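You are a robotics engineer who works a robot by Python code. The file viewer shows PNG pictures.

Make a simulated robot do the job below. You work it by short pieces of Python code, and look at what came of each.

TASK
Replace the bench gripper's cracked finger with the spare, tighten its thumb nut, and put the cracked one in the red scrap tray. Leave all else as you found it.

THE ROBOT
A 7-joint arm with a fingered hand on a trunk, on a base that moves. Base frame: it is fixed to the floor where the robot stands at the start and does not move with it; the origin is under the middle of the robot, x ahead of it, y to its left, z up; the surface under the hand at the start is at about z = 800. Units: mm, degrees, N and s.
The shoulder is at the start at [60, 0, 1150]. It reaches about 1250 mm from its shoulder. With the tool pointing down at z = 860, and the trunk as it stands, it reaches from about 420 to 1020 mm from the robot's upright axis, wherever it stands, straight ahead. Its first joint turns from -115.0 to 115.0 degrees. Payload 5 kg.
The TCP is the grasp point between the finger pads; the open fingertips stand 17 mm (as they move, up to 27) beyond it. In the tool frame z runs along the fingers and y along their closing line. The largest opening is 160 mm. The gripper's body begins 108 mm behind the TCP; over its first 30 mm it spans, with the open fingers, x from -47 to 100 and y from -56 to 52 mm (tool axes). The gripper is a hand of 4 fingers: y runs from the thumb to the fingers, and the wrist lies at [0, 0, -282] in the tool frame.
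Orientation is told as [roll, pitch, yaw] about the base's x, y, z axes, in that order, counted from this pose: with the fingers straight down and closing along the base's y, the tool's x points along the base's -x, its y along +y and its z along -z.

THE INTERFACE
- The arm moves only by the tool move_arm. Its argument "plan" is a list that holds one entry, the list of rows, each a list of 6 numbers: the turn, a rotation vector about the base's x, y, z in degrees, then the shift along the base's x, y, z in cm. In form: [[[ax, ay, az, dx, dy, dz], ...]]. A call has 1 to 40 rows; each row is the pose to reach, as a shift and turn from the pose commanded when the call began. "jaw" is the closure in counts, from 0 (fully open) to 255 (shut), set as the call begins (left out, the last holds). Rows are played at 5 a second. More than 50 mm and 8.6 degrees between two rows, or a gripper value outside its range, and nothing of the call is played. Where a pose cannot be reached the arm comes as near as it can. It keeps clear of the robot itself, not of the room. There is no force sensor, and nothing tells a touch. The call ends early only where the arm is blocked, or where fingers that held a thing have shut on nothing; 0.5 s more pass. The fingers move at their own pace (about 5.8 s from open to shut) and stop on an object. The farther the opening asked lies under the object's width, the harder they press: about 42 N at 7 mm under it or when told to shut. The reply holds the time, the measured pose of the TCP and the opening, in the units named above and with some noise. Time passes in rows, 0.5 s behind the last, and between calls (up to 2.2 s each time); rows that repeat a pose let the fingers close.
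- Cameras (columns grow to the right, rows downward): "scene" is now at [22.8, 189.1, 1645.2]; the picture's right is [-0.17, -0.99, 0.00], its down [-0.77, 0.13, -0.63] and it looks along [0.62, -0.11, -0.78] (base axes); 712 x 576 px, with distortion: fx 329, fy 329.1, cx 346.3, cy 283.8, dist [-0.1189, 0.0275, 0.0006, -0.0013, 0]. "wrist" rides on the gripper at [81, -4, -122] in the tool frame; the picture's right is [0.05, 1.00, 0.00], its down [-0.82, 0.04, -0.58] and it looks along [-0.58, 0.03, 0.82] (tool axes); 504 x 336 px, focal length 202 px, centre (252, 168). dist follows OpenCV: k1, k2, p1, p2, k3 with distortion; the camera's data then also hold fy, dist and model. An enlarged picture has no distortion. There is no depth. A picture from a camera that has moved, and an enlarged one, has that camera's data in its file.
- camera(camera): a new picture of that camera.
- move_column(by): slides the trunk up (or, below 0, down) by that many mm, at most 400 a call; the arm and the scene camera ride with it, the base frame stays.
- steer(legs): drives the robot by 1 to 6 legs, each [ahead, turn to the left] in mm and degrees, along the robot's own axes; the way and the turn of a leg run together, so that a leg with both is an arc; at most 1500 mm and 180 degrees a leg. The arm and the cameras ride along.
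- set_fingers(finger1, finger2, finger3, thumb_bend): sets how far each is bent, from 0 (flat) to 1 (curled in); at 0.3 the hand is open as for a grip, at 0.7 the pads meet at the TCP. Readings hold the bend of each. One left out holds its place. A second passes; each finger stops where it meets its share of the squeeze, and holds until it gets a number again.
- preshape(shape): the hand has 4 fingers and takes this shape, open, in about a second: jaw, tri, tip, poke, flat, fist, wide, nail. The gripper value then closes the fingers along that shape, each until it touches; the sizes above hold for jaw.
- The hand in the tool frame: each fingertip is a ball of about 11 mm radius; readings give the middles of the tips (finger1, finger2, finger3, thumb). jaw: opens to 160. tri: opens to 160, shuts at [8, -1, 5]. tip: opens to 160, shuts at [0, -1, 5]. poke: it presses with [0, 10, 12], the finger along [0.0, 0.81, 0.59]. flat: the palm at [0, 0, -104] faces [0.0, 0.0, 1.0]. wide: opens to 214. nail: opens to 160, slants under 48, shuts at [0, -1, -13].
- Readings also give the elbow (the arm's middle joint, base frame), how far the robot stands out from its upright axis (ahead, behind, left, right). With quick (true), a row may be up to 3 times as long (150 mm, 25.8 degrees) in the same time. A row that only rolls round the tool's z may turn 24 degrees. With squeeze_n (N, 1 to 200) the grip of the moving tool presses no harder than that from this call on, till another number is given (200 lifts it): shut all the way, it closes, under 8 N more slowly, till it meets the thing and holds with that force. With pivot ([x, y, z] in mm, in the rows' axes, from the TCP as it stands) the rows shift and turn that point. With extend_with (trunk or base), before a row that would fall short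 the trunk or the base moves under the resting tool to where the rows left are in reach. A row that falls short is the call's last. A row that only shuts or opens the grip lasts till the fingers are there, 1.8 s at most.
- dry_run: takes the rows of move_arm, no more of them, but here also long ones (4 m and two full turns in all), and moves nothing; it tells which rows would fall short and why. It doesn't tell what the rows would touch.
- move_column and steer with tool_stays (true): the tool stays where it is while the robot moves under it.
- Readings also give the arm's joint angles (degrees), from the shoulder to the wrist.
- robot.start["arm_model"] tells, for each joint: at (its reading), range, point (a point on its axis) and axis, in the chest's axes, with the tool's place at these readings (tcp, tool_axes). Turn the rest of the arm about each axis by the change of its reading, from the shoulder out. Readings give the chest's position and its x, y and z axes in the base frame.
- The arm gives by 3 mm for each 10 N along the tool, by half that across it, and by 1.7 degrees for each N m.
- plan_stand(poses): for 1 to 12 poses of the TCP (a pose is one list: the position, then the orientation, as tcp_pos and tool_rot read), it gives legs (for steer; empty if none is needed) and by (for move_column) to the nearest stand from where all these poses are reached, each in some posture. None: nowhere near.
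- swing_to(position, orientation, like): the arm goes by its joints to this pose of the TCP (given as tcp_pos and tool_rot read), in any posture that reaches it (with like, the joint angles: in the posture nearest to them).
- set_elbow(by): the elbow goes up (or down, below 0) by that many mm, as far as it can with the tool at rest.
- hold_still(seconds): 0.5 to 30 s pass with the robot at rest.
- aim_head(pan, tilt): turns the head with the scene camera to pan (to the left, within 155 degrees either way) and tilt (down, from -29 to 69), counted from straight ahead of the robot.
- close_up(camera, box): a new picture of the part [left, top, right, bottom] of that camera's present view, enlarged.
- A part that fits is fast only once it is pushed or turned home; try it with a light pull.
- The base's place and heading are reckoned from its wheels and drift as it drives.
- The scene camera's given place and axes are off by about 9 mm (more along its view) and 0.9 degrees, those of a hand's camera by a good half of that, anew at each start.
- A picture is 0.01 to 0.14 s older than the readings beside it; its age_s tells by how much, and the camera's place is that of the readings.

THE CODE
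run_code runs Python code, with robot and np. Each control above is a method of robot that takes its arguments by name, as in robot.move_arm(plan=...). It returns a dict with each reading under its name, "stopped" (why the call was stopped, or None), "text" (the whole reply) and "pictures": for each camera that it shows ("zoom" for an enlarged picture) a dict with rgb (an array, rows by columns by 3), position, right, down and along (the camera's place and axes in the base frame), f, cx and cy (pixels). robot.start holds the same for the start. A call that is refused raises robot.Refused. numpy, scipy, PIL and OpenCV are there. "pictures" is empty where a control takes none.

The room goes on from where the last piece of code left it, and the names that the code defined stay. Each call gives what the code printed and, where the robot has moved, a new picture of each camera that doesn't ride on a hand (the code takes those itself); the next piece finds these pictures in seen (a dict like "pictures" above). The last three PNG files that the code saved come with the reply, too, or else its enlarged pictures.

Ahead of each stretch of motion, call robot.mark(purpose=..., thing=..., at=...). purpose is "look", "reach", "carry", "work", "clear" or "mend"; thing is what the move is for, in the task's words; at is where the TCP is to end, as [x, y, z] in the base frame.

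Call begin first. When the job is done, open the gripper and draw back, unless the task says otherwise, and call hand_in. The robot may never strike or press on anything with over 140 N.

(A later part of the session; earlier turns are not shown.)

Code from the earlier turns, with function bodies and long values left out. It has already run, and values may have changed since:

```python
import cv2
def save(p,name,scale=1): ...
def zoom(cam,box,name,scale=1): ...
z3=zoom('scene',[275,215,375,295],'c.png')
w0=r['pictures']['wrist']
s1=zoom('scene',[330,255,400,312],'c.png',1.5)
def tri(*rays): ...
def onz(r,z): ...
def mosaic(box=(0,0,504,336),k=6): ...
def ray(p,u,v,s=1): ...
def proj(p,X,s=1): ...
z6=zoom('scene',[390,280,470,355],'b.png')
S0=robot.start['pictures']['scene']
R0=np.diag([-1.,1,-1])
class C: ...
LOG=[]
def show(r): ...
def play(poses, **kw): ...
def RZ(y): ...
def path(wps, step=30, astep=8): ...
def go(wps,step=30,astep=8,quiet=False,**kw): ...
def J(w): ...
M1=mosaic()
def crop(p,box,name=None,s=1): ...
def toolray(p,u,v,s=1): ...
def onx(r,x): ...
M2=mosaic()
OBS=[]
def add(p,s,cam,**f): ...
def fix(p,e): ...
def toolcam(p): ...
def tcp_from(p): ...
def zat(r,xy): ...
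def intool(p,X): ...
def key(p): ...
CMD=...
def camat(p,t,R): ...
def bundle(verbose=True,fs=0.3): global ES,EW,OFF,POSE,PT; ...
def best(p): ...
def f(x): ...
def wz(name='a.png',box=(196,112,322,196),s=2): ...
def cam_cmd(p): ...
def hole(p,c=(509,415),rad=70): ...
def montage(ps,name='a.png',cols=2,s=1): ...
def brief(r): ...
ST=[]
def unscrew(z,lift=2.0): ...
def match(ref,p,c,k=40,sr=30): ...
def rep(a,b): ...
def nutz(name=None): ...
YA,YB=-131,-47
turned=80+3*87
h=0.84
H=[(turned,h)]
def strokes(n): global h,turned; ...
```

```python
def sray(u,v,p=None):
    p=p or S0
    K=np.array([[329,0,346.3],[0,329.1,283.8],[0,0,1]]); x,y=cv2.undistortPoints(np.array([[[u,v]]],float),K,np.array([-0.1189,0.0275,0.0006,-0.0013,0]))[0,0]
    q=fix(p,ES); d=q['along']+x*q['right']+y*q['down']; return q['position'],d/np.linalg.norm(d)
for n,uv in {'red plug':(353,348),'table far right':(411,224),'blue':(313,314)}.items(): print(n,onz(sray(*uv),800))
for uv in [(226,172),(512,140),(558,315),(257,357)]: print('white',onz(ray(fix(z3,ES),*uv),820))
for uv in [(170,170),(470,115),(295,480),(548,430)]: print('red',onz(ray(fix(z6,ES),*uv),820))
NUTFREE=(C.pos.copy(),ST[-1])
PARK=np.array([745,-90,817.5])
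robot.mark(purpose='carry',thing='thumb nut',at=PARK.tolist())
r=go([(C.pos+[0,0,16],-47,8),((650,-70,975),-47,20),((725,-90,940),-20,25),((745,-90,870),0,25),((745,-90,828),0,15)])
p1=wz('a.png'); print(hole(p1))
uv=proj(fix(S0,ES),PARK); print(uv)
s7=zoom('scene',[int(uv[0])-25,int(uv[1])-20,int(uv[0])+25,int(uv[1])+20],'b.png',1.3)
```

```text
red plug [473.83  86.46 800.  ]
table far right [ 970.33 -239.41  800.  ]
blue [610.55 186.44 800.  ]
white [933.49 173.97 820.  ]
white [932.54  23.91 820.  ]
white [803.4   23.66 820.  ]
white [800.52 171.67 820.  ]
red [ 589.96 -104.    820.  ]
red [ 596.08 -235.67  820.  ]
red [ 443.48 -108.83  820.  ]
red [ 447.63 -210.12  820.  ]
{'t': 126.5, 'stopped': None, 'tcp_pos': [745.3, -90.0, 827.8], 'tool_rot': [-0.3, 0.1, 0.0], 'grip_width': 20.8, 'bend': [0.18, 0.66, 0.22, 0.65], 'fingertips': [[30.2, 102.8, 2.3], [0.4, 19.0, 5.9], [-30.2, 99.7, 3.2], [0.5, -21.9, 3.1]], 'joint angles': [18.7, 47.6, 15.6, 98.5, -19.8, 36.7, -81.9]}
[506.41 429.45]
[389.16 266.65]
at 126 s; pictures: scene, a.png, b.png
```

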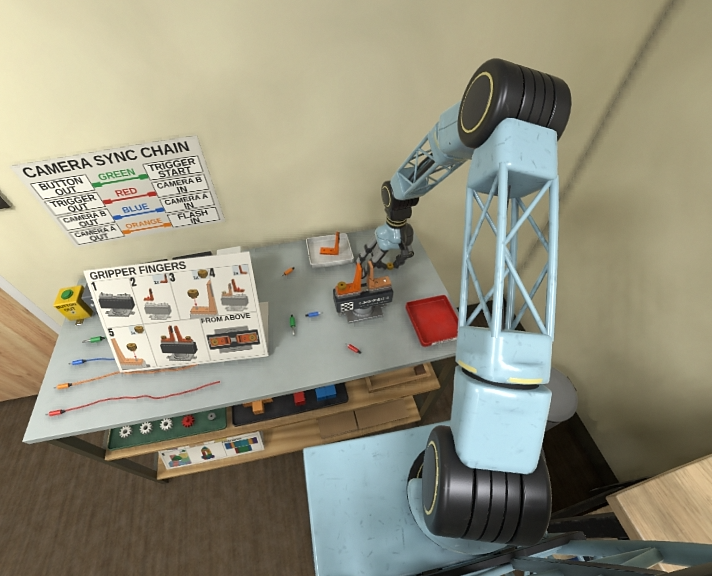

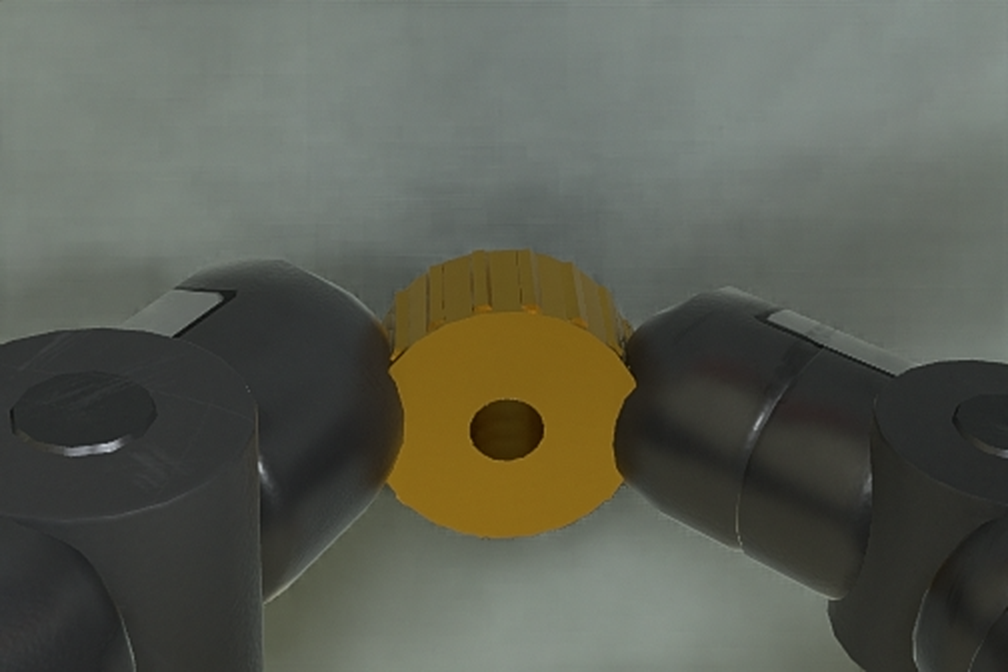

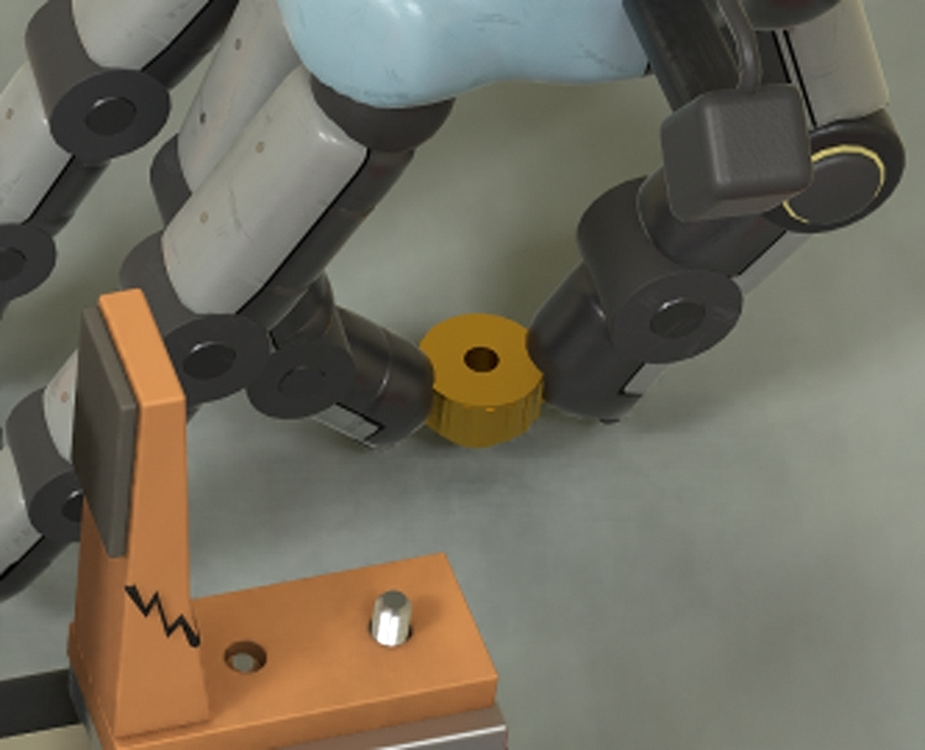

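```python
r=go([(PARK,0,3.5)])
p2=wz('a.png'); print(hole(p2),tcp_from(p2))
PB7=[int(uv[0])-25,int(uv[1])-20,int(uv[0])+25,int(uv[1])+20]
s8=zoom('scene',PB7,'b.png',1.3)
c=(2*481/1.3,2*360/1.3); print(match(s7,s8,c,60,40),match(s7,s8,(2*391/1.3,2*615/1.3),60), 2*(proj(fix(s7,ES),PARK)-proj(fix(s7,ES),PARK+[0,0,10.5])))
```

```text
{'t': 127.3, 'stopped': None, 'tcp_pos': [745.4, -90.4, 818.2], 'tool_rot': [-0.3, 0.0, -0.1], 'grip_width': 20.8, 'bend': [0.18, 0.66, 0.22, 0.65], 'fingertips': [[30.2, 102.8, 2.3], [0.4, 19.0, 5.9], [-30.2, 99.7, 3.2], [0.5, -21.9, 3.1]], 'joint angles': [18.5, 48.4, 15.3, 98.4, -20.0, 35.9, -81.7]}
[506.32 429.69] (array([744.53, -92.9 , 817.2 ]), array([-0.2 ,  0.13, -0.2 ]))
(array([-7.5, 46. ]), 0.99) (array([-1.5, -1. ]), 0.99) [-8.54 56.54]
at 127 s; pictures: scene, a.png, b.png
```

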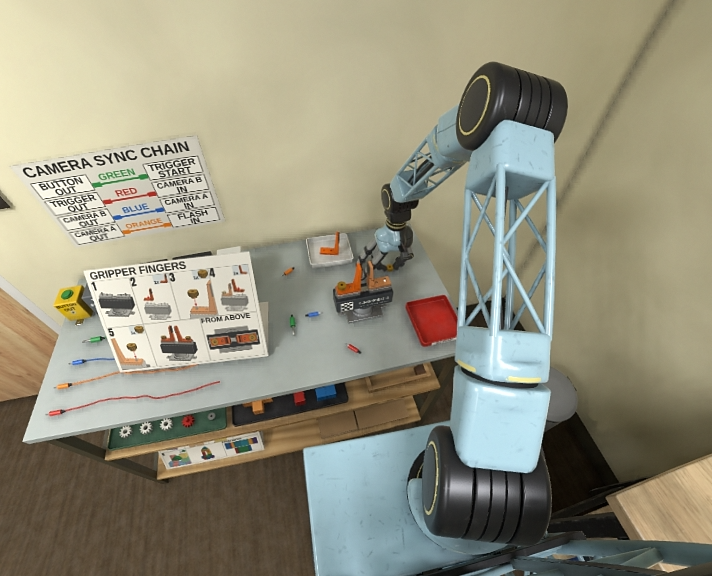

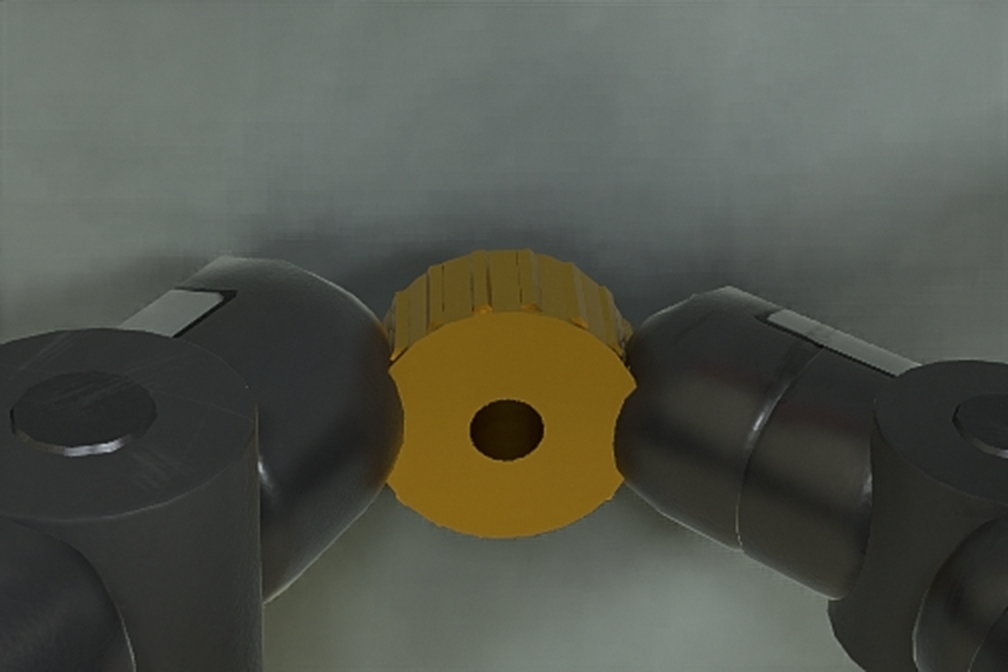

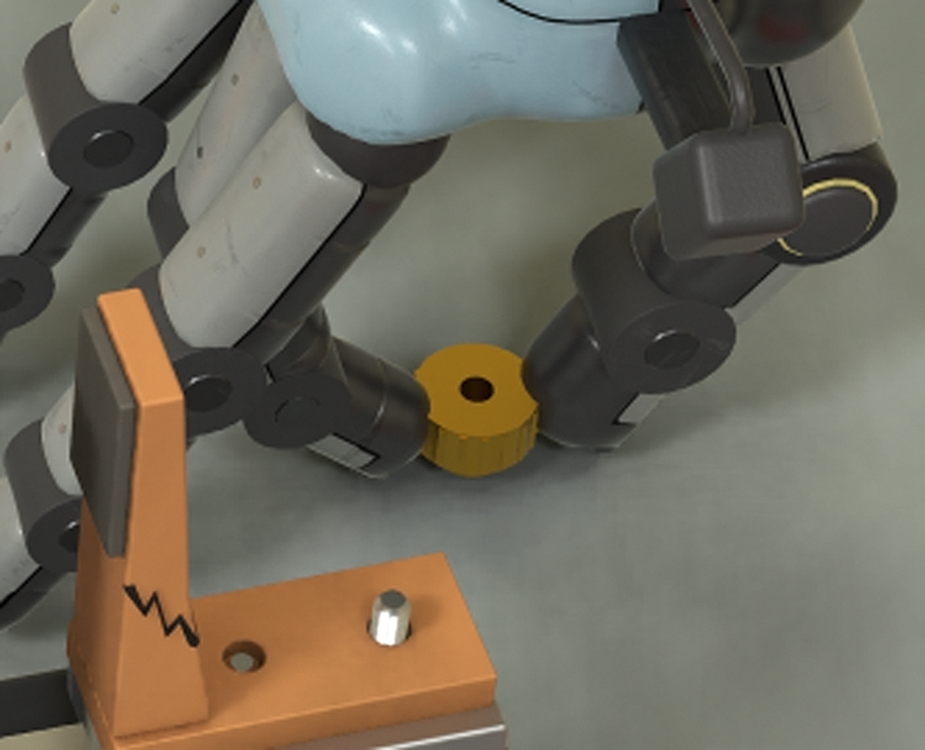

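```python
robot.mark(purpose='clear',thing='thumb nut',at=[745,-90,860])
r=go([(PARK,0)],jaw=J(42)); p3=wz('b.png',s=1.3); print(hole(p3))
robot.mark(purpose='reach',thing='cracked finger',at=[607,16,962])
FY=93.5
r=go([((745,-90,850),0,16),((735,-80,960),15,35),((690,-40,1040),50,30),((607.1,15.8,1040),FY,25)])
M4=mosaic((168,0,336,224)); save(M4,'a.png',0.9); print(tcp_from(M4))
```

```text
{'t': 129.0, 'stopped': None, 'tcp_pos': [745.3, -91.5, 818.1], 'tool_rot': [-0.3, 0.0, 0.0], 'grip_width': 45.1, 'bend': [0.03, 0.59, 0.02, 0.59], 'fingertips': [[29.6, 123.8, -14.1], [0.6, 33.1, 6.3], [-29.9, 123.6, -13.4], [-0.2, -34.8, 4.0]], 'joint angles': [18.6, 48.4, 15.4, 98.4, -20.0, 36.0, -81.8]}
[506.73 426.42]
{'t': 133.0, 'stopped': None, 'tcp_pos': [607.0, 16.1, 1040.8], 'tool_rot': [-0.3, 0.4, 93.5], 'grip_width': 42.1, 'bend': [0.01, 0.59, 0.03, 0.59], 'fingertips': [[30.5, 125.0, -15.3], [0.3, 32.6, 5.5], [-30.5, 122.2, -13.3], [0.0, -33.9, 4.6]], 'joint angles': [38.9, 23.6, 49.0, 117.7, -24.2, 48.5, -159.4]}
(array([ 606.37,   15.02, 1038.88]), array([-0.45,  0.35, 93.43]))
at 133 s; pictures: scene, b.png, a.png
```

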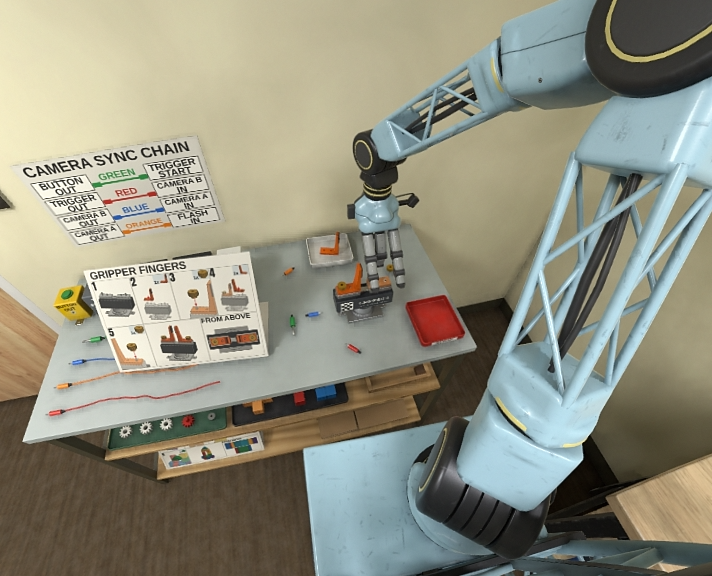

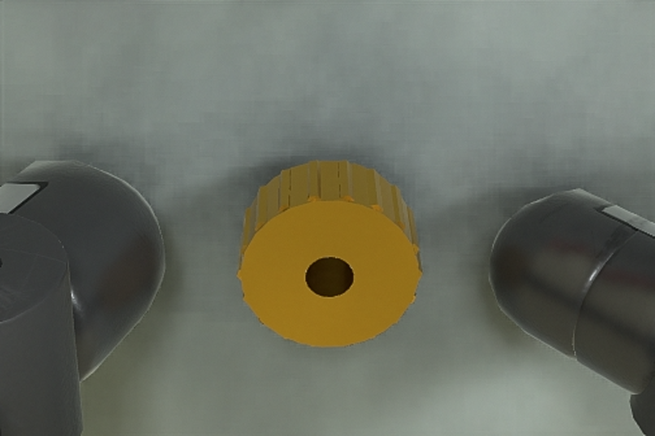

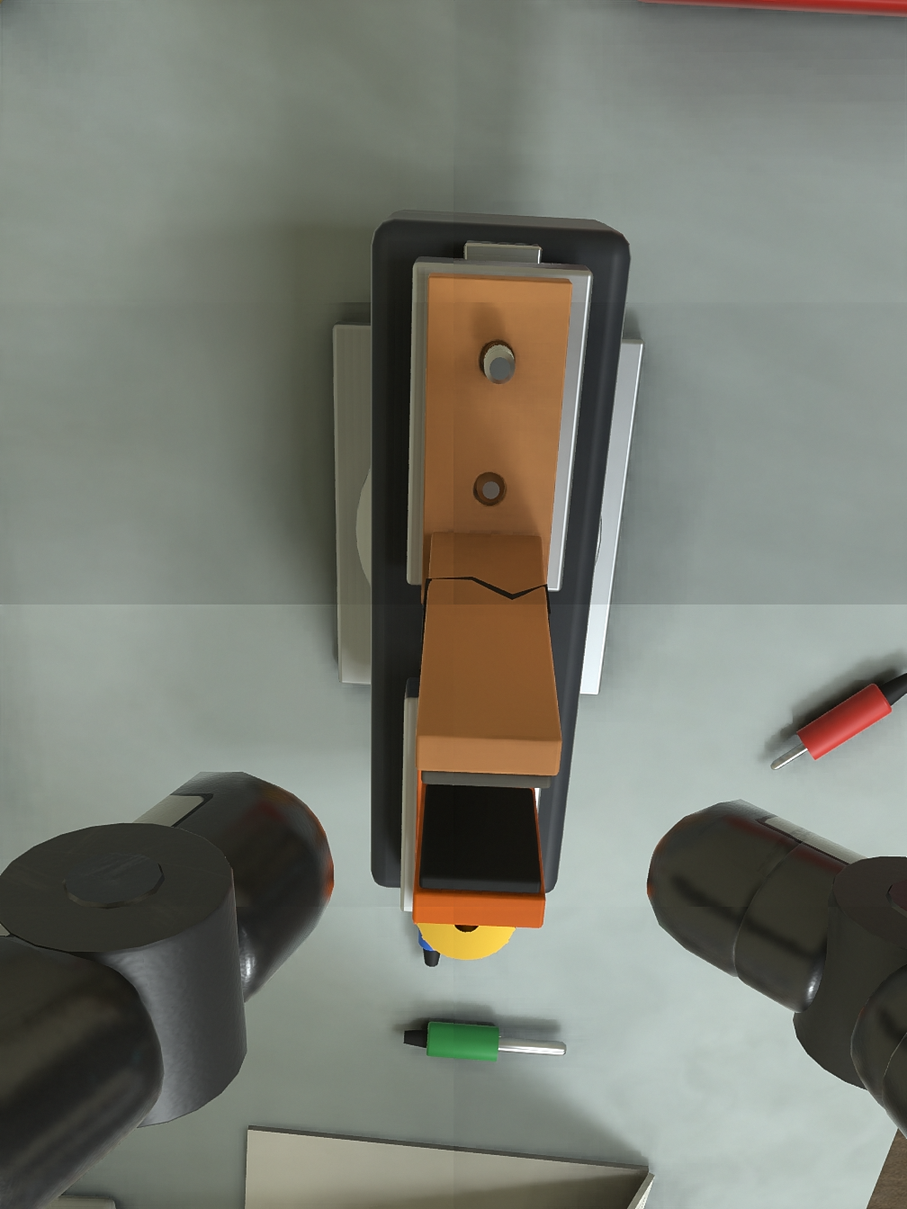

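```python
CMD[key(M4)]=(C.pos.copy(),FY)
add(M4,0.9,'w',pinR=(490.5,489.5),studR=(500,369.5),plR=(642,342),plRf=(333,325),plL=(598,694),tLno=(543,927),tLfo=(413,922),nutL=(466,923))
bundle()
q=best(M4); t,R=POSE[key(M4)]; Rt=R.as_matrix()@R0
zt=PT['tRno'][2]; zf=PT['fRno'][2]
for n,(u,v,z) in {'top no':(562,741,zt),'top fo':(417,736,zt),'top ni':(559,775,zt),'top fi':(417,770,zt),'base no':(541,536,zf),'base fo':(431,533,zf),'end n':(572,281,zf),'end f':(429,276,zf),'hole1':(497,359,zf),'hole2':(490,488.5,zf)}.items():
    X=onz(ray(q,u,v,.9),z); print(n,X,Rt.T@(X-t))
print('pose',t,R.as_euler('xyz',degrees=True))
qs=fix(s1,ES)
for uv_ in [(653,191),(657,300),(660,350),(666,400),(676,470)]:
    o,d=ray(qs,*uv_,1.5); n_=np.array([.998,.06,0]); X=o+d*((PT['tRno']-o)@n_)/(d@n_); print(X,(X-PT['nutR'])@[-.06,.998,0])
```

```text
EW [-4.27 -1.05  1.21  0.23 -0.6   0.24 -0.09] [0.53 1.36 2.02 0.11 0.19 0.27 0.26] 
ES [ 3.49 -0.94  8.42  0.81  0.11  0.1   0.1 ] [3.58 3.5  5.81 0.21 0.22 0.27 0.32] OFF [-0.88 -0.5  -0.89] rms 0.8124337827976829 tip [-7.95 -1.94]
view (array([ 627.3,  118. , 1086. ]), 0) [-0.15 -0.27  0.23  0.03 -0.04  0.01] vs meas [-0.11  0.44 -0.18]
view (array([ 620.,   45., 1060.]), -60) [ 0.31  0.27  0.1   0.09  0.17 -0.13] vs meas [-0.16 -0.55 -0.61]
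view (array([ 612.,  -33., 1025.]), -130) [-0.07  0.09  0.36  0.25  0.06 -0.02] vs meas [1.18 0.82 0.11]
view (array([607.3, -29.6, 962. ]), -132) [-0.12 -0.08 -1.56  0.15  0.18 -0.03] vs meas [-0.51 -1.18  0.54]
view (array([ 607.1,   15.8, 1040. ]), 93.5) [ 0.06 -0.01 -0.07 -0.3  -0.44 -0.06] vs meas [-0.09  0.27  0.16]
nutR [608.81 -30.19 934.34] [0.63 0.72 2.71]
nutL [601.31  96.26 934.28] [0.65 0.72 2.67]
pinL [602.79  71.16 916.16] [0.59 0.65 2.73]
tRno [594.3   13.21 997.18] [0.55 0.61 2.52]
tRni [594.    20.12 997.2 ] [0.55 0.6  2.52]
tRfo [617.93  14.78 997.67] [0.55 0.61 2.53]
tRfi [617.41  21.43 996.73] [0.55 0.61 2.55]
tLni [592.45  44.36 997.1 ] [0.54 0.6  2.51]
tLno [592.09  51.07 997.26] [0.55 0.61 2.51]
tLfo [615.75  52.5  997.37] [0.55 0.62 2.52]
tLfi [616.11  45.82 997.57] [0.54 0.61 2.52]
fLno [586.36 109.24 917.01] [0.73 0.77 2.79]
fRno [595.94 -44.9  916.45] [0.78 0.85 2.85]
plL [557.52  85.03 806.88] [0.77 0.8  3.35]
plR [563.95 -24.06 806.62] [0.74 0.8  3.36]
sLno [582.72 110.96 909.14] [0.74 0.78 2.82]
sLfo [616.45 112.73 916.56] [1.27 0.78 5.97]
pinR [607.38  -5.17 916.14] [0.58 0.64 2.75]
studR [608.88 -30.08 926.12] [0.65 0.71 2.8 ]
h1 [870.68 116.7  809.  ] [6.29 1.69 8.12]
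h2 [865.94  91.9  807.33] [6.44 1.66 8.45]
sne [860.61 133.46 808.99] [5.3  1.72 7.13]
sfe [888.72 126.87 807.53] [6.92 1.82 8.45]
stfo [871.33  70.39 889.94] [17.37  2.71 16.95]
stfi [882.81  61.8  877.86] [28.4   4.47 27.65]
stno [844.44  75.89 893.83] [24.66  3.24 25.88]
stni [874.85  65.31 860.41] [27.49  4.15 28.96]
sbn [845.14  69.95 801.31] [5.07 1.63 7.36]
plRf [653.11 -19.08 807.28] [0.72 0.79 3.78]
top no [594.55  13.34 997.18] [ 1.01 12.13 41.78]
top fo [618.32  15.06 997.18] [  0.71 -11.7   41.96]
top ni [594.04  19.6  997.18] [-5.27 12.26 41.75]
top fi [617.79  21.29 997.18] [ -5.54 -11.54  41.92]
base no [595.22   3.32 916.45] [ 10.59  12.65 122.57]
base fo [619.34   5.27 916.45] [ 10.09 -11.54 122.74]
end n [596.53 -45.61 916.45] [ 59.51  14.28 122.83]
end f [624.24 -43.54 916.45] [ 59.11 -13.51 123.03]
hole1 [609.28 -30.51 916.45] [ 45.2    0.65 122.85]
hole2 [607.6   -5.45 916.45] [ 20.08   0.82 122.71]
pose [ 606.28   15.29 1039.04] [-0.42  0.32 93.44]
[594.29  13.34 996.69] 44.3145954504514
[594.45  10.66 967.09] 41.63050176368565
[594.54   9.16 952.92] 40.12673443485536
[594.67   7.04 938.23] 38.0003318020798
[594.87   3.66 916.93] 34.611697963769956
at 133 s; pictures: none, as the robot has not moved
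```

```python
FG=np.array([606.9,15.8,963.0])
r=go([((606.9,15.8,985),FY,20),(FG,FY,11)],jaw=J(36))
M5=mosaic((168,28,336,196)); CMD[key(M5)]=(C.pos.copy(),FY)
r=go([(FG,FY)],jaw=J(12),squeeze_n=35)
M6=mosaic((168,28,336,196)); CMD[key(M6)]=(C.pos.copy(),FY)
save(M5,'a.png'); save(M6,'b.png'); print(tcp_from(M5),tcp_from(M6))
F6=mosaic((168,168,336,336),k=3); save(F6,'c.png',1.5)
```

```text
{'t': 134.5, 'stopped': None, 'tcp_pos': [607.9, 15.7, 962.9], 'tool_rot': [0.0, 0.1, 93.3], 'grip_width': 35.4, 'bend': [0.02, 0.61, 0.01, 0.61], 'fingertips': [[30.5, 125.0, -15.3], [-0.1, 28.0, 7.5], [-30.1, 125.5, -15.6], [-0.7, -30.2, 4.1]], 'joint angles': [33.8, 30.1, 43.2, 120.1, -31.4, 41.4, -153.5]}
{'t': 135.8, 'stopped': None, 'tcp_pos': [607.8, 15.5, 962.8], 'tool_rot': [0.1, 0.1, 93.3], 'grip_width': 19.7, 'bend': [0.11, 0.66, 0.11, 0.65], 'fingertips': [[29.7, 114.0, -6.0], [0.7, 19.4, 5.5], [-29.7, 114.0, -6.5], [0.3, -20.3, 3.0]], 'joint angles': [33.9, 30.1, 43.2, 120.1, -31.4, 41.4, -153.5]}
(array([607.79,  14.32, 962.4 ]), array([-0.12,  0.21, 93.18])) (array([607.58,  14.07, 962.27]), array([-0.09,  0.23, 93.14]))
at 136 s; pictures: scene, a.png, b.png, c.png
```

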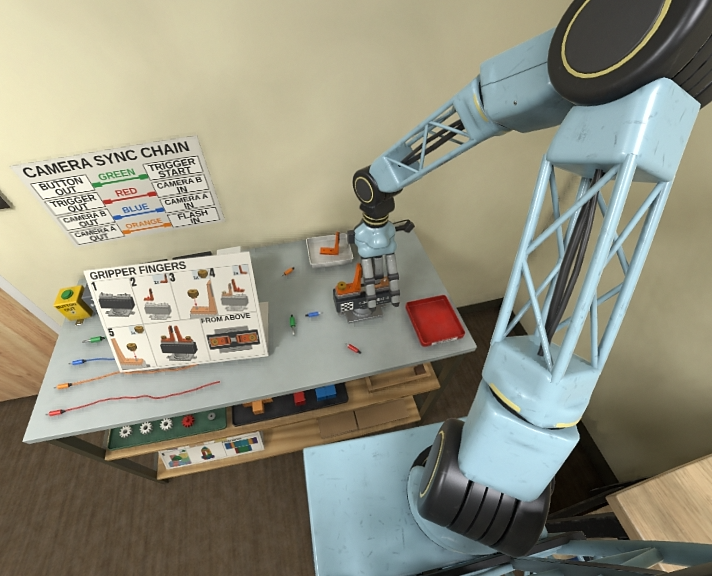

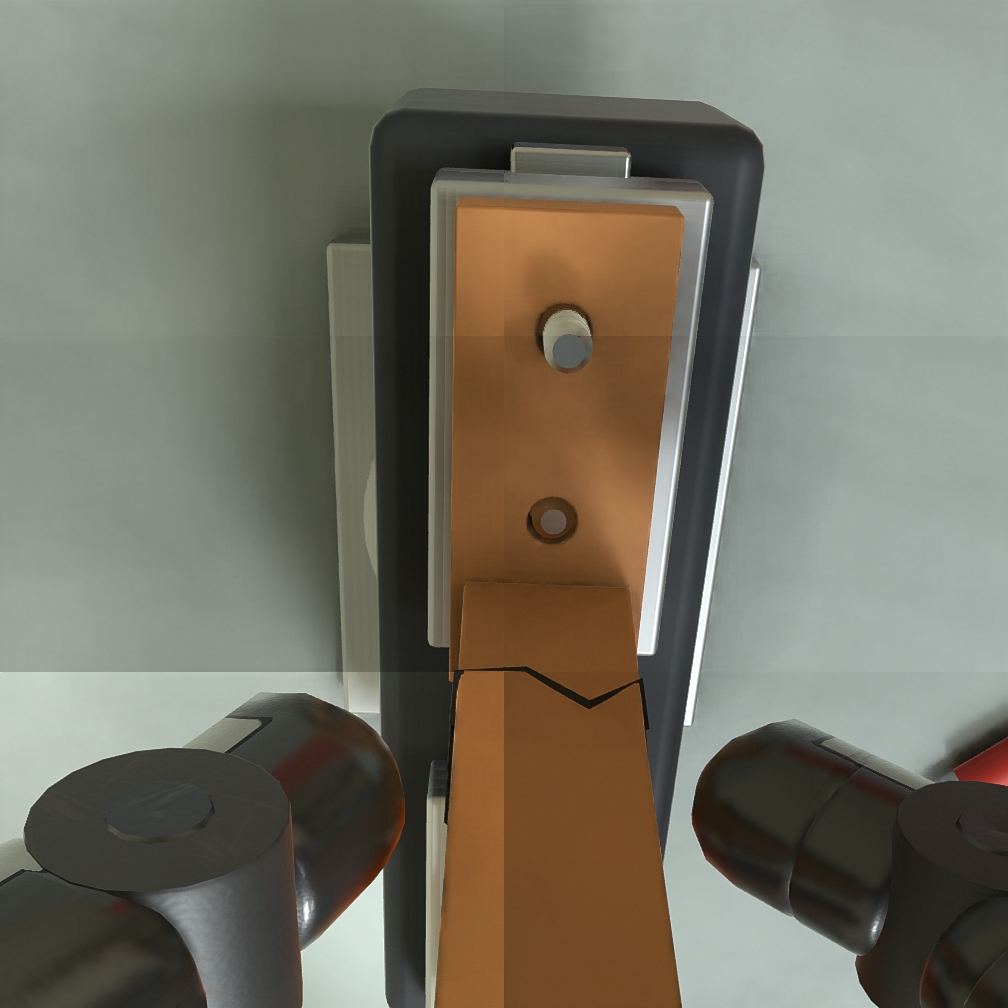

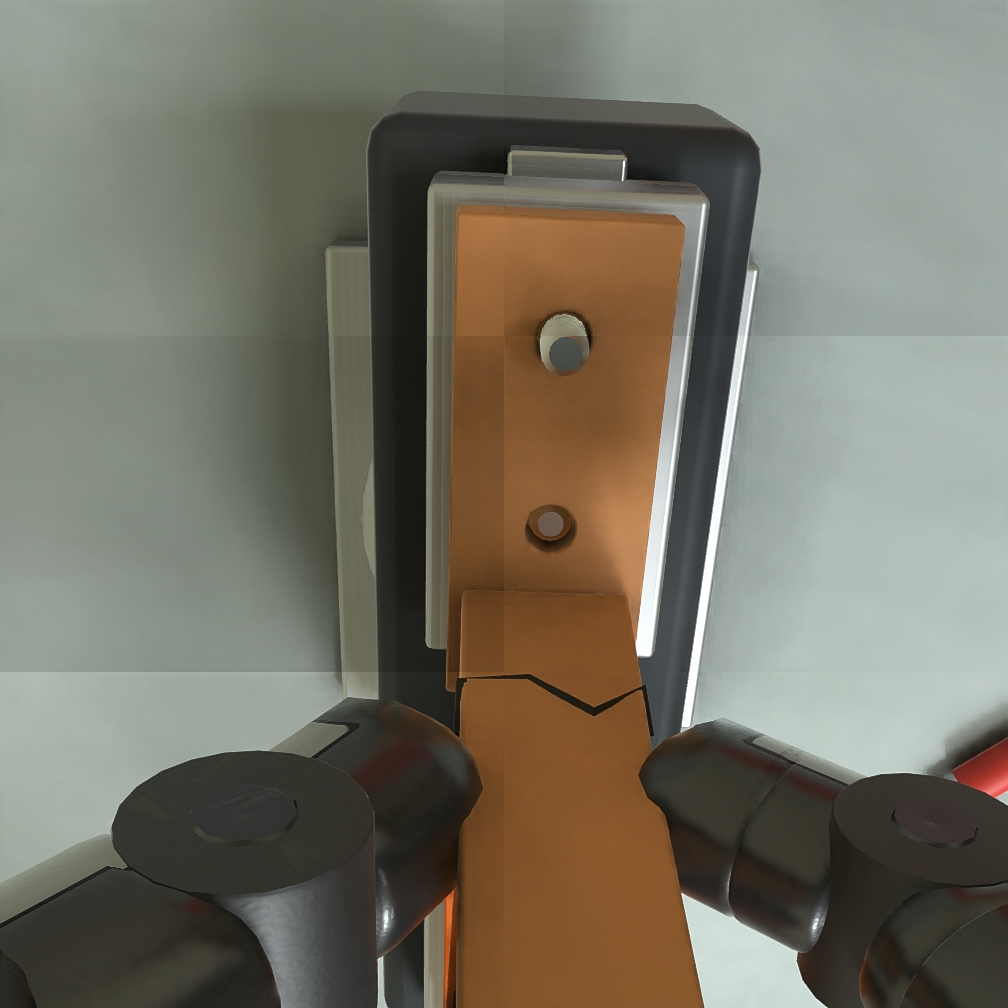

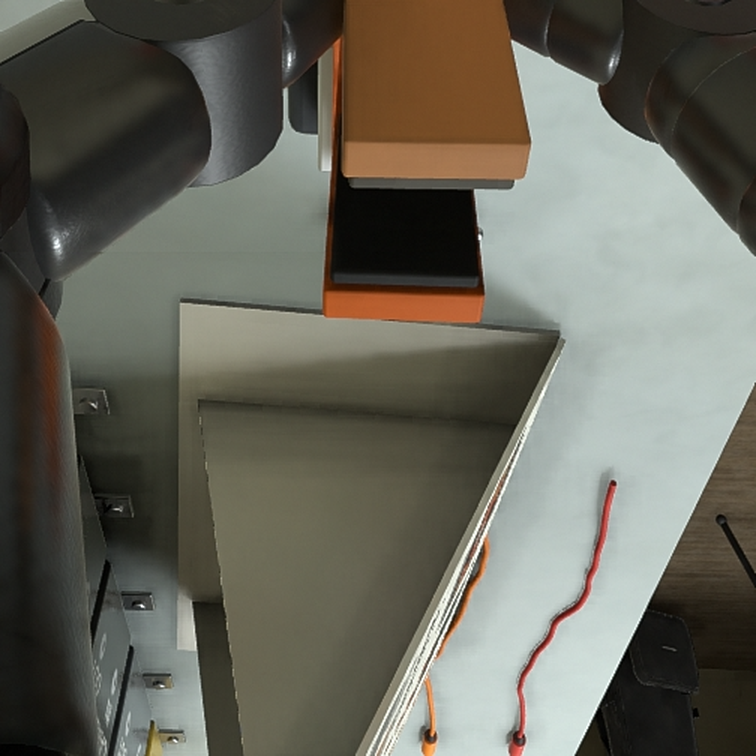

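```python
SCRAP=np.array([540,-155,857.5])
robot.mark(purpose='carry',thing='cracked finger',at=SCRAP.tolist())
r=go([(FG+[0,0,20],FY,5),(FG+[0,0,32],FY,12)])
M7=mosaic((168,28,336,252)); CMD[key(M7)]=(C.pos.copy(),FY); save(M7,'a.png',0.8); print(tcp_from(M7))
```

```text
{'t': 137.3, 'stopped': None, 'tcp_pos': [605.8, 15.4, 994.6], 'tool_rot': [0.0, 0.1, 93.3], 'grip_width': 19.4, 'bend': [0.24, 0.66, 0.27, 0.65], 'fingertips': [[29.4, 97.8, 4.7], [0.7, 19.4, 5.5], [-29.6, 95.1, 3.8], [0.3, -20.3, 3.0]], 'joint angles': [35.6, 27.1, 45.1, 119.3, -27.7, 44.2, -156.5]}
(array([605.9 ,  14.9 , 994.46]), array([-0.09,  0.16, 93.27]))
at 137 s; pictures: scene, a.png
```

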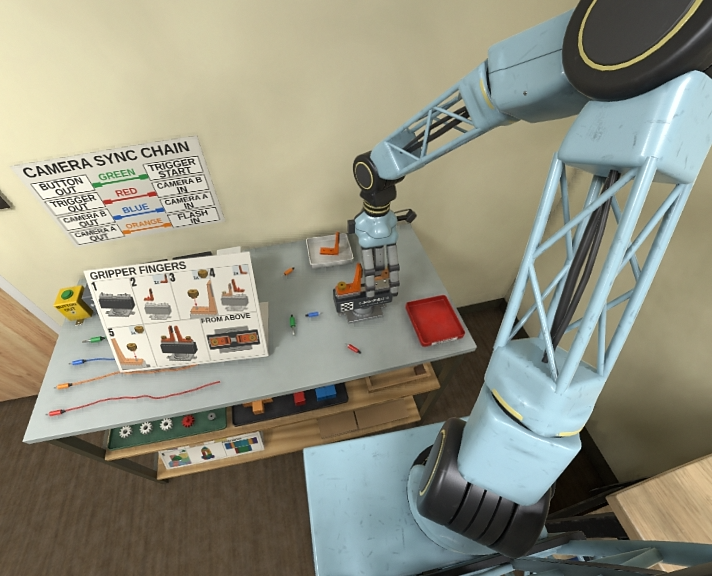

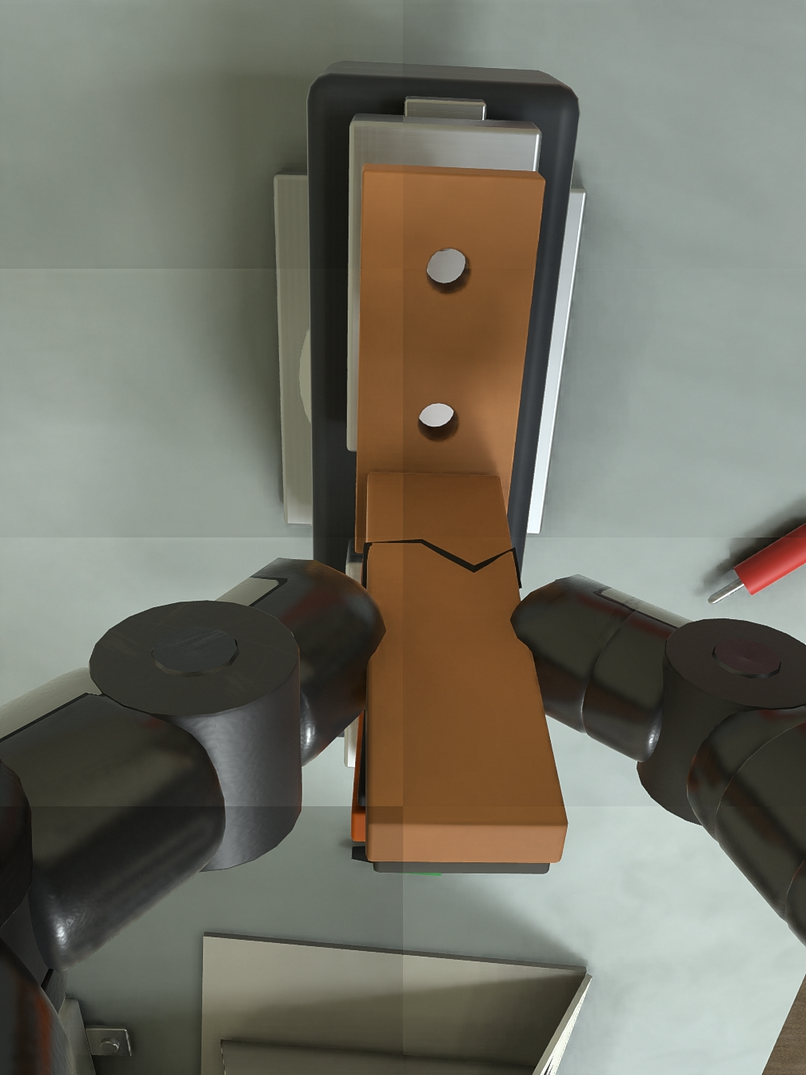

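```python
r=go([((600,-25,1000),88,22),((560,-125,985),52,30),((540,-155,935),35,25),((540,-155,875),35,20)])
M8=mosaic(k=2); save(M8,'a.png')
s9=zoom('scene',[380,260,480,355],'b.png',1.3)
```

```text
{'t': 140.3, 'stopped': None, 'tcp_pos': [540.5, -154.8, 875.6], 'tool_rot': [-0.1, 0.4, 35.1], 'grip_width': 19.4, 'bend': [0.24, 0.66, 0.27, 0.65], 'fingertips': [[29.4, 97.8, 4.7], [0.7, 19.4, 5.5], [-29.6, 95.1, 3.8], [0.3, -20.3, 3.0]], 'joint angles': [36.4, 31.3, 21.9, 127.3, -27.1, 26.0, -117.9]}
at 140 s; pictures: scene, a.png, b.png
```

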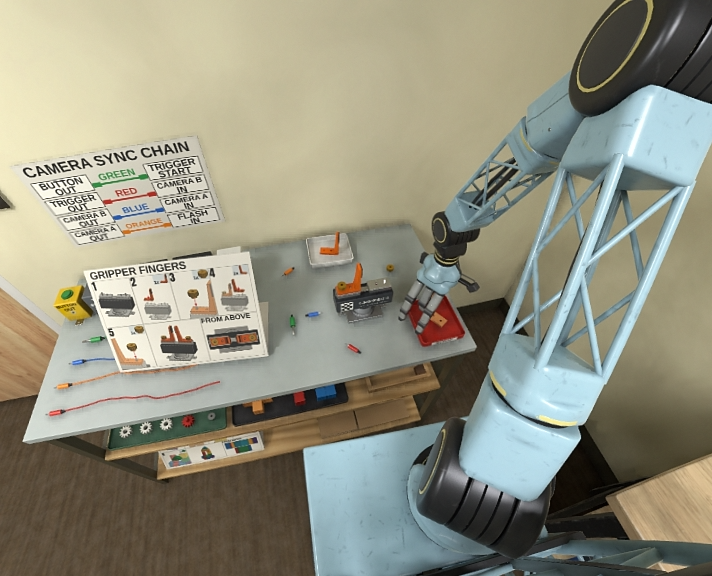

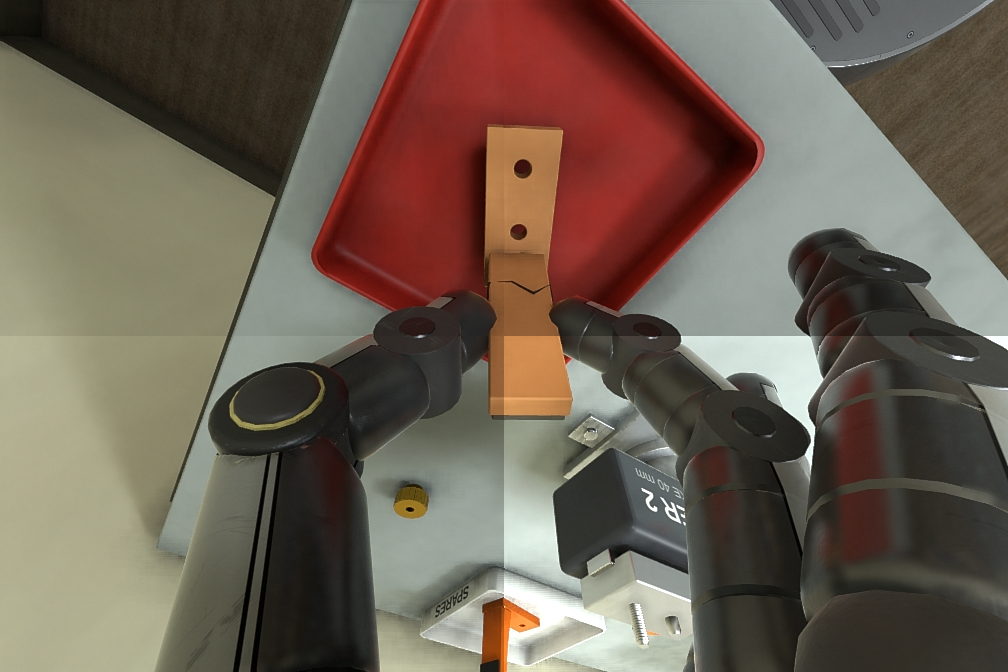

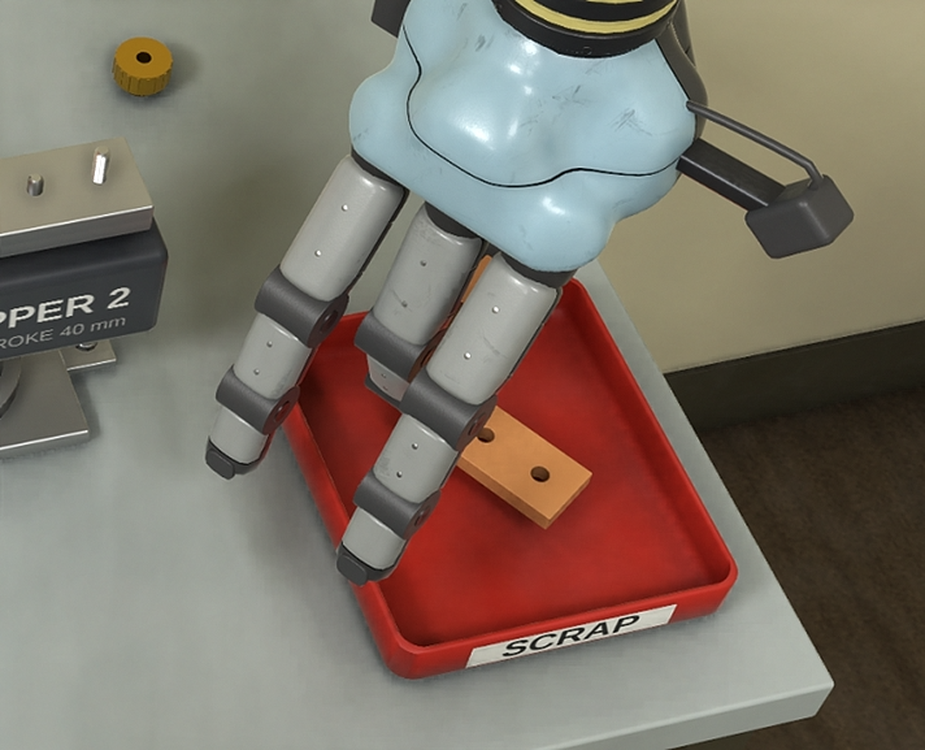

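```python
r=go([((540,-155,863),35,12),((540,-155,857),35,3)])
a=wz(None,(196,42,364,154))
robot.mark(purpose='clear',thing='cracked finger',at=[540,-155,930])
r=go([(C.pos,35)],jaw=J(44))
b=wz(None,(196,42,364,154)); montage([a,b],s=1.3)
for k in ('h1','h2','sne','sfe'):
    print(k,[onz(ray(best(o[1]) if o[3]=='w' else fix(o[1],ES),o[4],o[5],o[2]),810.5) for o in OBS if o[0]==k])
```

```text
{'t': 141.2, 'stopped': None, 'tcp_pos': [540.8, -154.1, 858.2], 'tool_rot': [-0.5, 0.1, 35.2], 'grip_width': 19.4, 'bend': [0.24, 0.66, 0.27, 0.65], 'fingertips': [[29.4, 97.8, 4.7], [0.7, 19.4, 5.5], [-29.6, 95.1, 3.8], [0.3, -20.3, 3.0]], 'joint angles': [35.1, 33.0, 20.1, 127.4, -28.7, 23.6, -116.5]}
{'t': 142.8, 'stopped': None, 'tcp_pos': [540.8, -154.2, 857.9], 'tool_rot': [-0.3, 0.1, 35.2], 'grip_width': 43.2, 'bend': [0.02, 0.59, 0.01, 0.59], 'fingertips': [[30.2, 123.5, -13.9], [-0.4, 31.6, 6.4], [-29.8, 125.0, -15.0], [-0.1, -35.2, 4.6]], 'joint angles': [35.0, 33.0, 20.1, 127.4, -28.7, 23.6, -116.5]}
h1 [array([869.44, 116.6 , 810.5 ]), array([869.42, 116.74, 810.5 ]), array([869.26, 116.99, 810.5 ])]
h2 [array([863.42,  91.95, 810.5 ]), array([863.37,  92.14, 810.5 ]), array([862.78,  92.41, 810.5 ])]
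sne [array([858.84, 133.15, 810.5 ]), array([859.87, 133.61, 810.5 ]), array([859.15, 133.49, 810.5 ])]
sfe [array([886.18, 126.69, 810.5 ]), array([886.15, 126.81, 810.5 ]), array([885.69, 127.15, 810.5 ])]
at 143 s; pictures: scene, a.png
```

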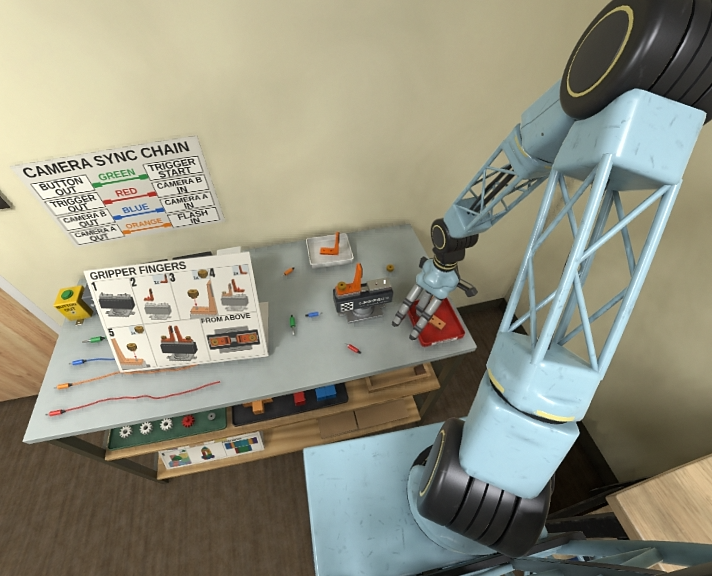

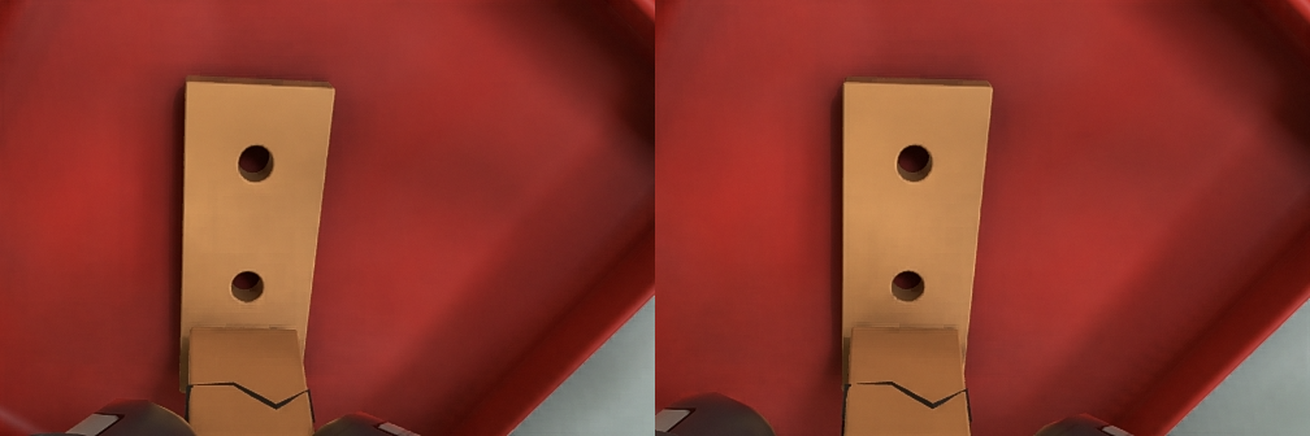

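```python
sw=zoom('scene',[400,215,520,335],'a.png',1.3)
sp_=zoom('scene',[5,125,230,255],'b.png',1.3)
for uv_ in [(300,409),(700,409)]: print(onz(ray(best(w0),*uv_,2),800))
for uv_ in [(612,466),(1000,130)]: print(onz(ray(best(M1),*uv_,1/3),800))
for uv_ in [(800,262),(690,322)]: print('skirting',onz(ray(best(M2),*uv_,1/3),0))
```

```text
[ 971.92 -163.15  800.  ]
[943.85 400.42 800.  ]
[ 973.17 -227.47  800.  ]
[950.16 287.76 800.  ]
skirting [1047.52 -923.78    0.  ]
skirting [ 694.69 -930.04    0.  ]
at 143 s; pictures: a.png, b.png
```

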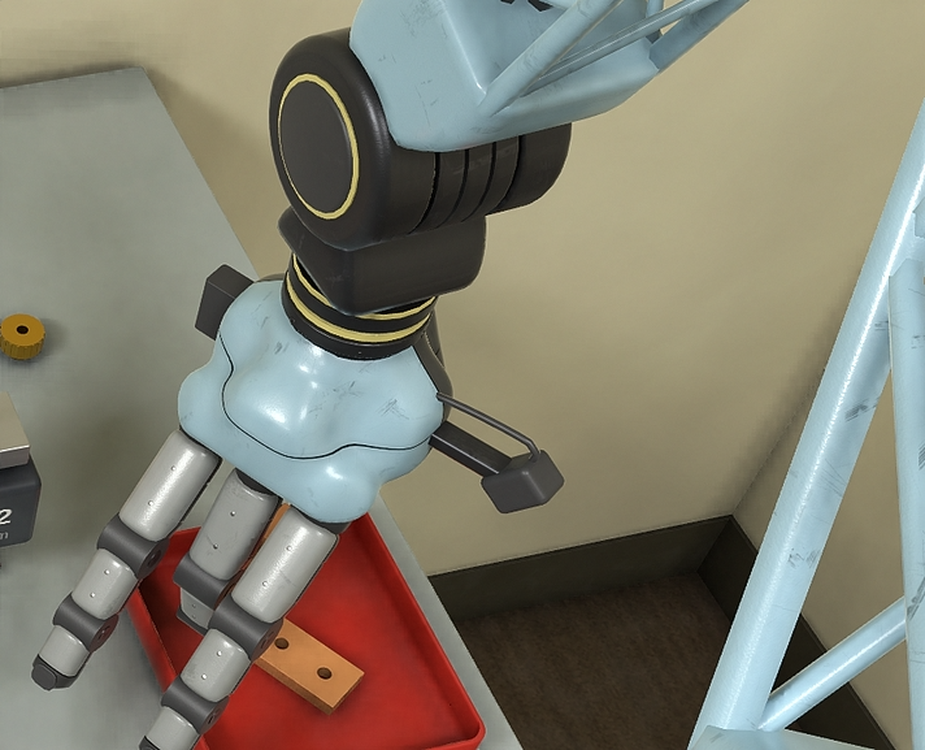

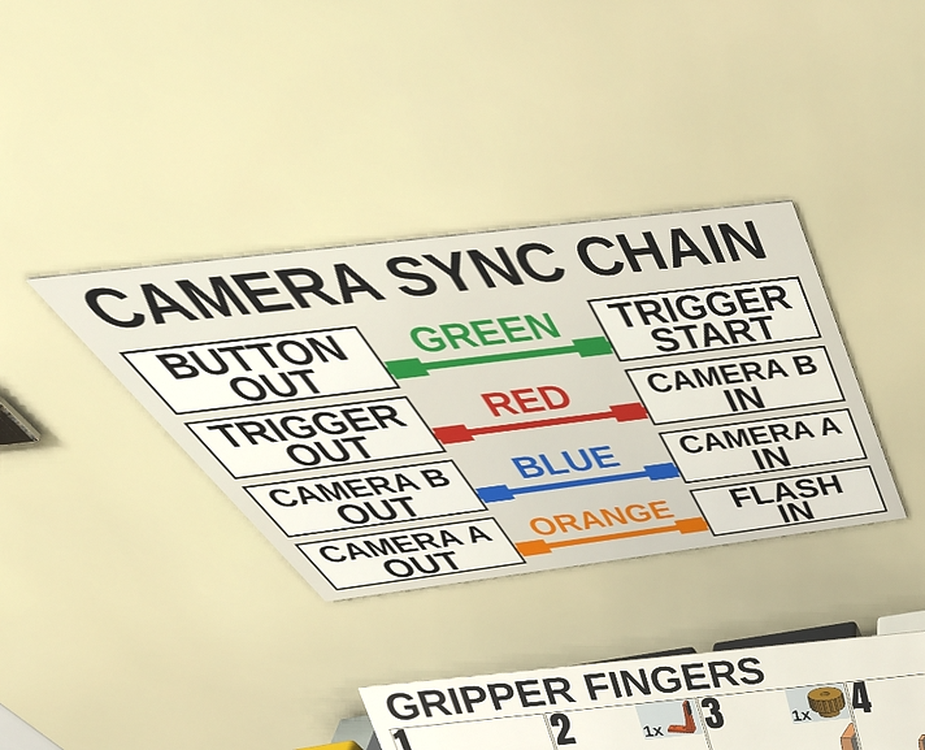

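```python
q=fix(sw,ES)
for uv_ in [(456,622),(697,572)]: print(onz(ray(q,*uv_,1.3),0))
print(tri(ray(q,733,514,1.3),ray(best(M2),801,258,1/3),ray(best(M1),457,411,1/3)))
print(tri(ray(q,697,572,1.3),ray(best(M2),793,263,1/3)))
c=crop(M2,(1950,600,2650,1100),'a.png',1.3)
```

```text
[1000.09 -693.83    0.  ]
[1015.55 -958.88    0.  ]
(array([1051.85, -975.67,   11.84]), [37.22, 57.57, 23.65])
(array([ 1072.1 , -1020.42,  -109.15]), [12.79, 12.79])
at 143 s; pictures: a.png
```

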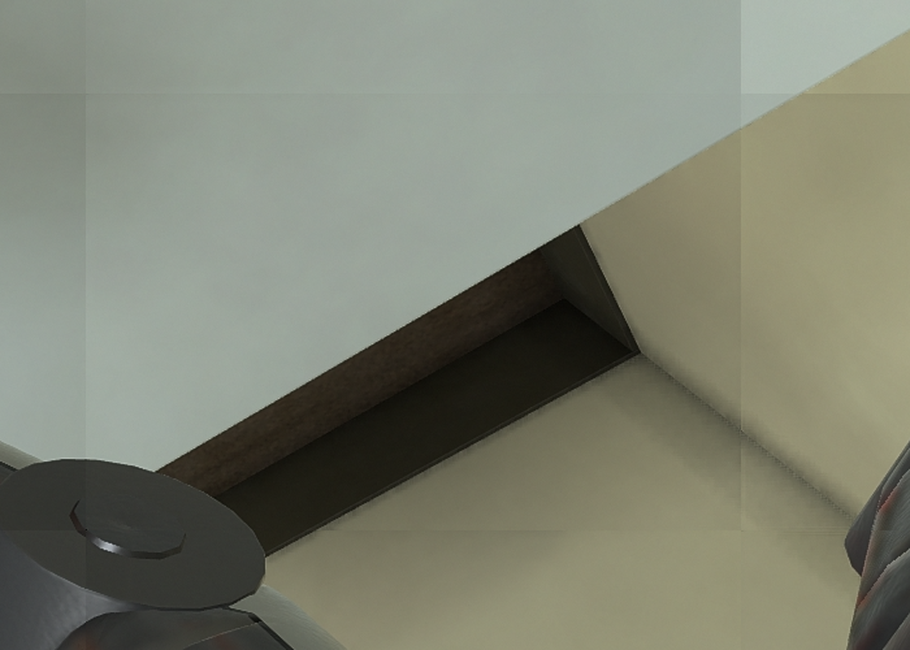

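```python
SY=-103.9; SG=np.array([859.3,73.1,857.1])
r=robot.set_fingers(finger1=0.46,finger3=0.46); show(r)
r=go([((540,-155,925),35,23)],quiet=True); show(r)
assert max(r['fingertips'][0][1],r['fingertips'][2][1])<75
robot.mark(purpose='reach',thing='spare finger',at=SG.tolist())
r=go([((600,-165,960),15),((740,-100,965),-40),((840,45,955),-92),((SG[0],SG[1],934),SY,20)],step=30)
M9=mosaic((168,0,336,224)); save(M9,'a.png',0.9); print(tcp_from(M9)); CMD[key(M9)]=(C.pos.copy(),SY)
r=robot.camera(camera='wrist'); save(r['pictures']['wrist'],'b.png',2)
```

```text
{'t': 144.1, 'stopped': None, 'tcp_pos': [540.8, -154.2, 857.9], 'tool_rot': [-0.4, 0.0, 35.2], 'grip_width': 109.7, 'bend': [0.32, 0.59, 0.2, 0.59], 'fingertips': [[30.1, 86.4, 7.3], [-0.4, 31.6, 6.4], [-30.1, 101.0, 2.8], [-0.1, -35.2, 4.6]], 'joint angles': [35.0, 33.0, 20.1, 127.4, -28.7, 23.6, -116.5]}
{'t': 145.2, 'stopped': None, 'tcp_pos': [539.9, -154.8, 925.7], 'tool_rot': [-0.4, 0.0, 35.2], 'grip_width': 87.6, 'bend': [0.44, 0.59, 0.19, 0.59], 'fingertips': [[29.5, 62.5, 6.7], [-0.4, 31.6, 6.4], [-29.9, 101.6, 3.0], [-0.1, -35.2, 4.6]], 'joint angles': [40.5, 26.2, 26.5, 127.1, -23.2, 30.9, -121.5]}
Traceback (most recent call last):
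  File "code41", line 4, in <module>
    assert max(r['fingertips'][0][1],r['fingertips'][2][1])<75
           ^^^^^^^^^^^^^^^^^^^^^^^^^^^^^^^^^^^^^^^^^^^^^^^^^^^
AssertionError
at 145 s; pictures: scene
```

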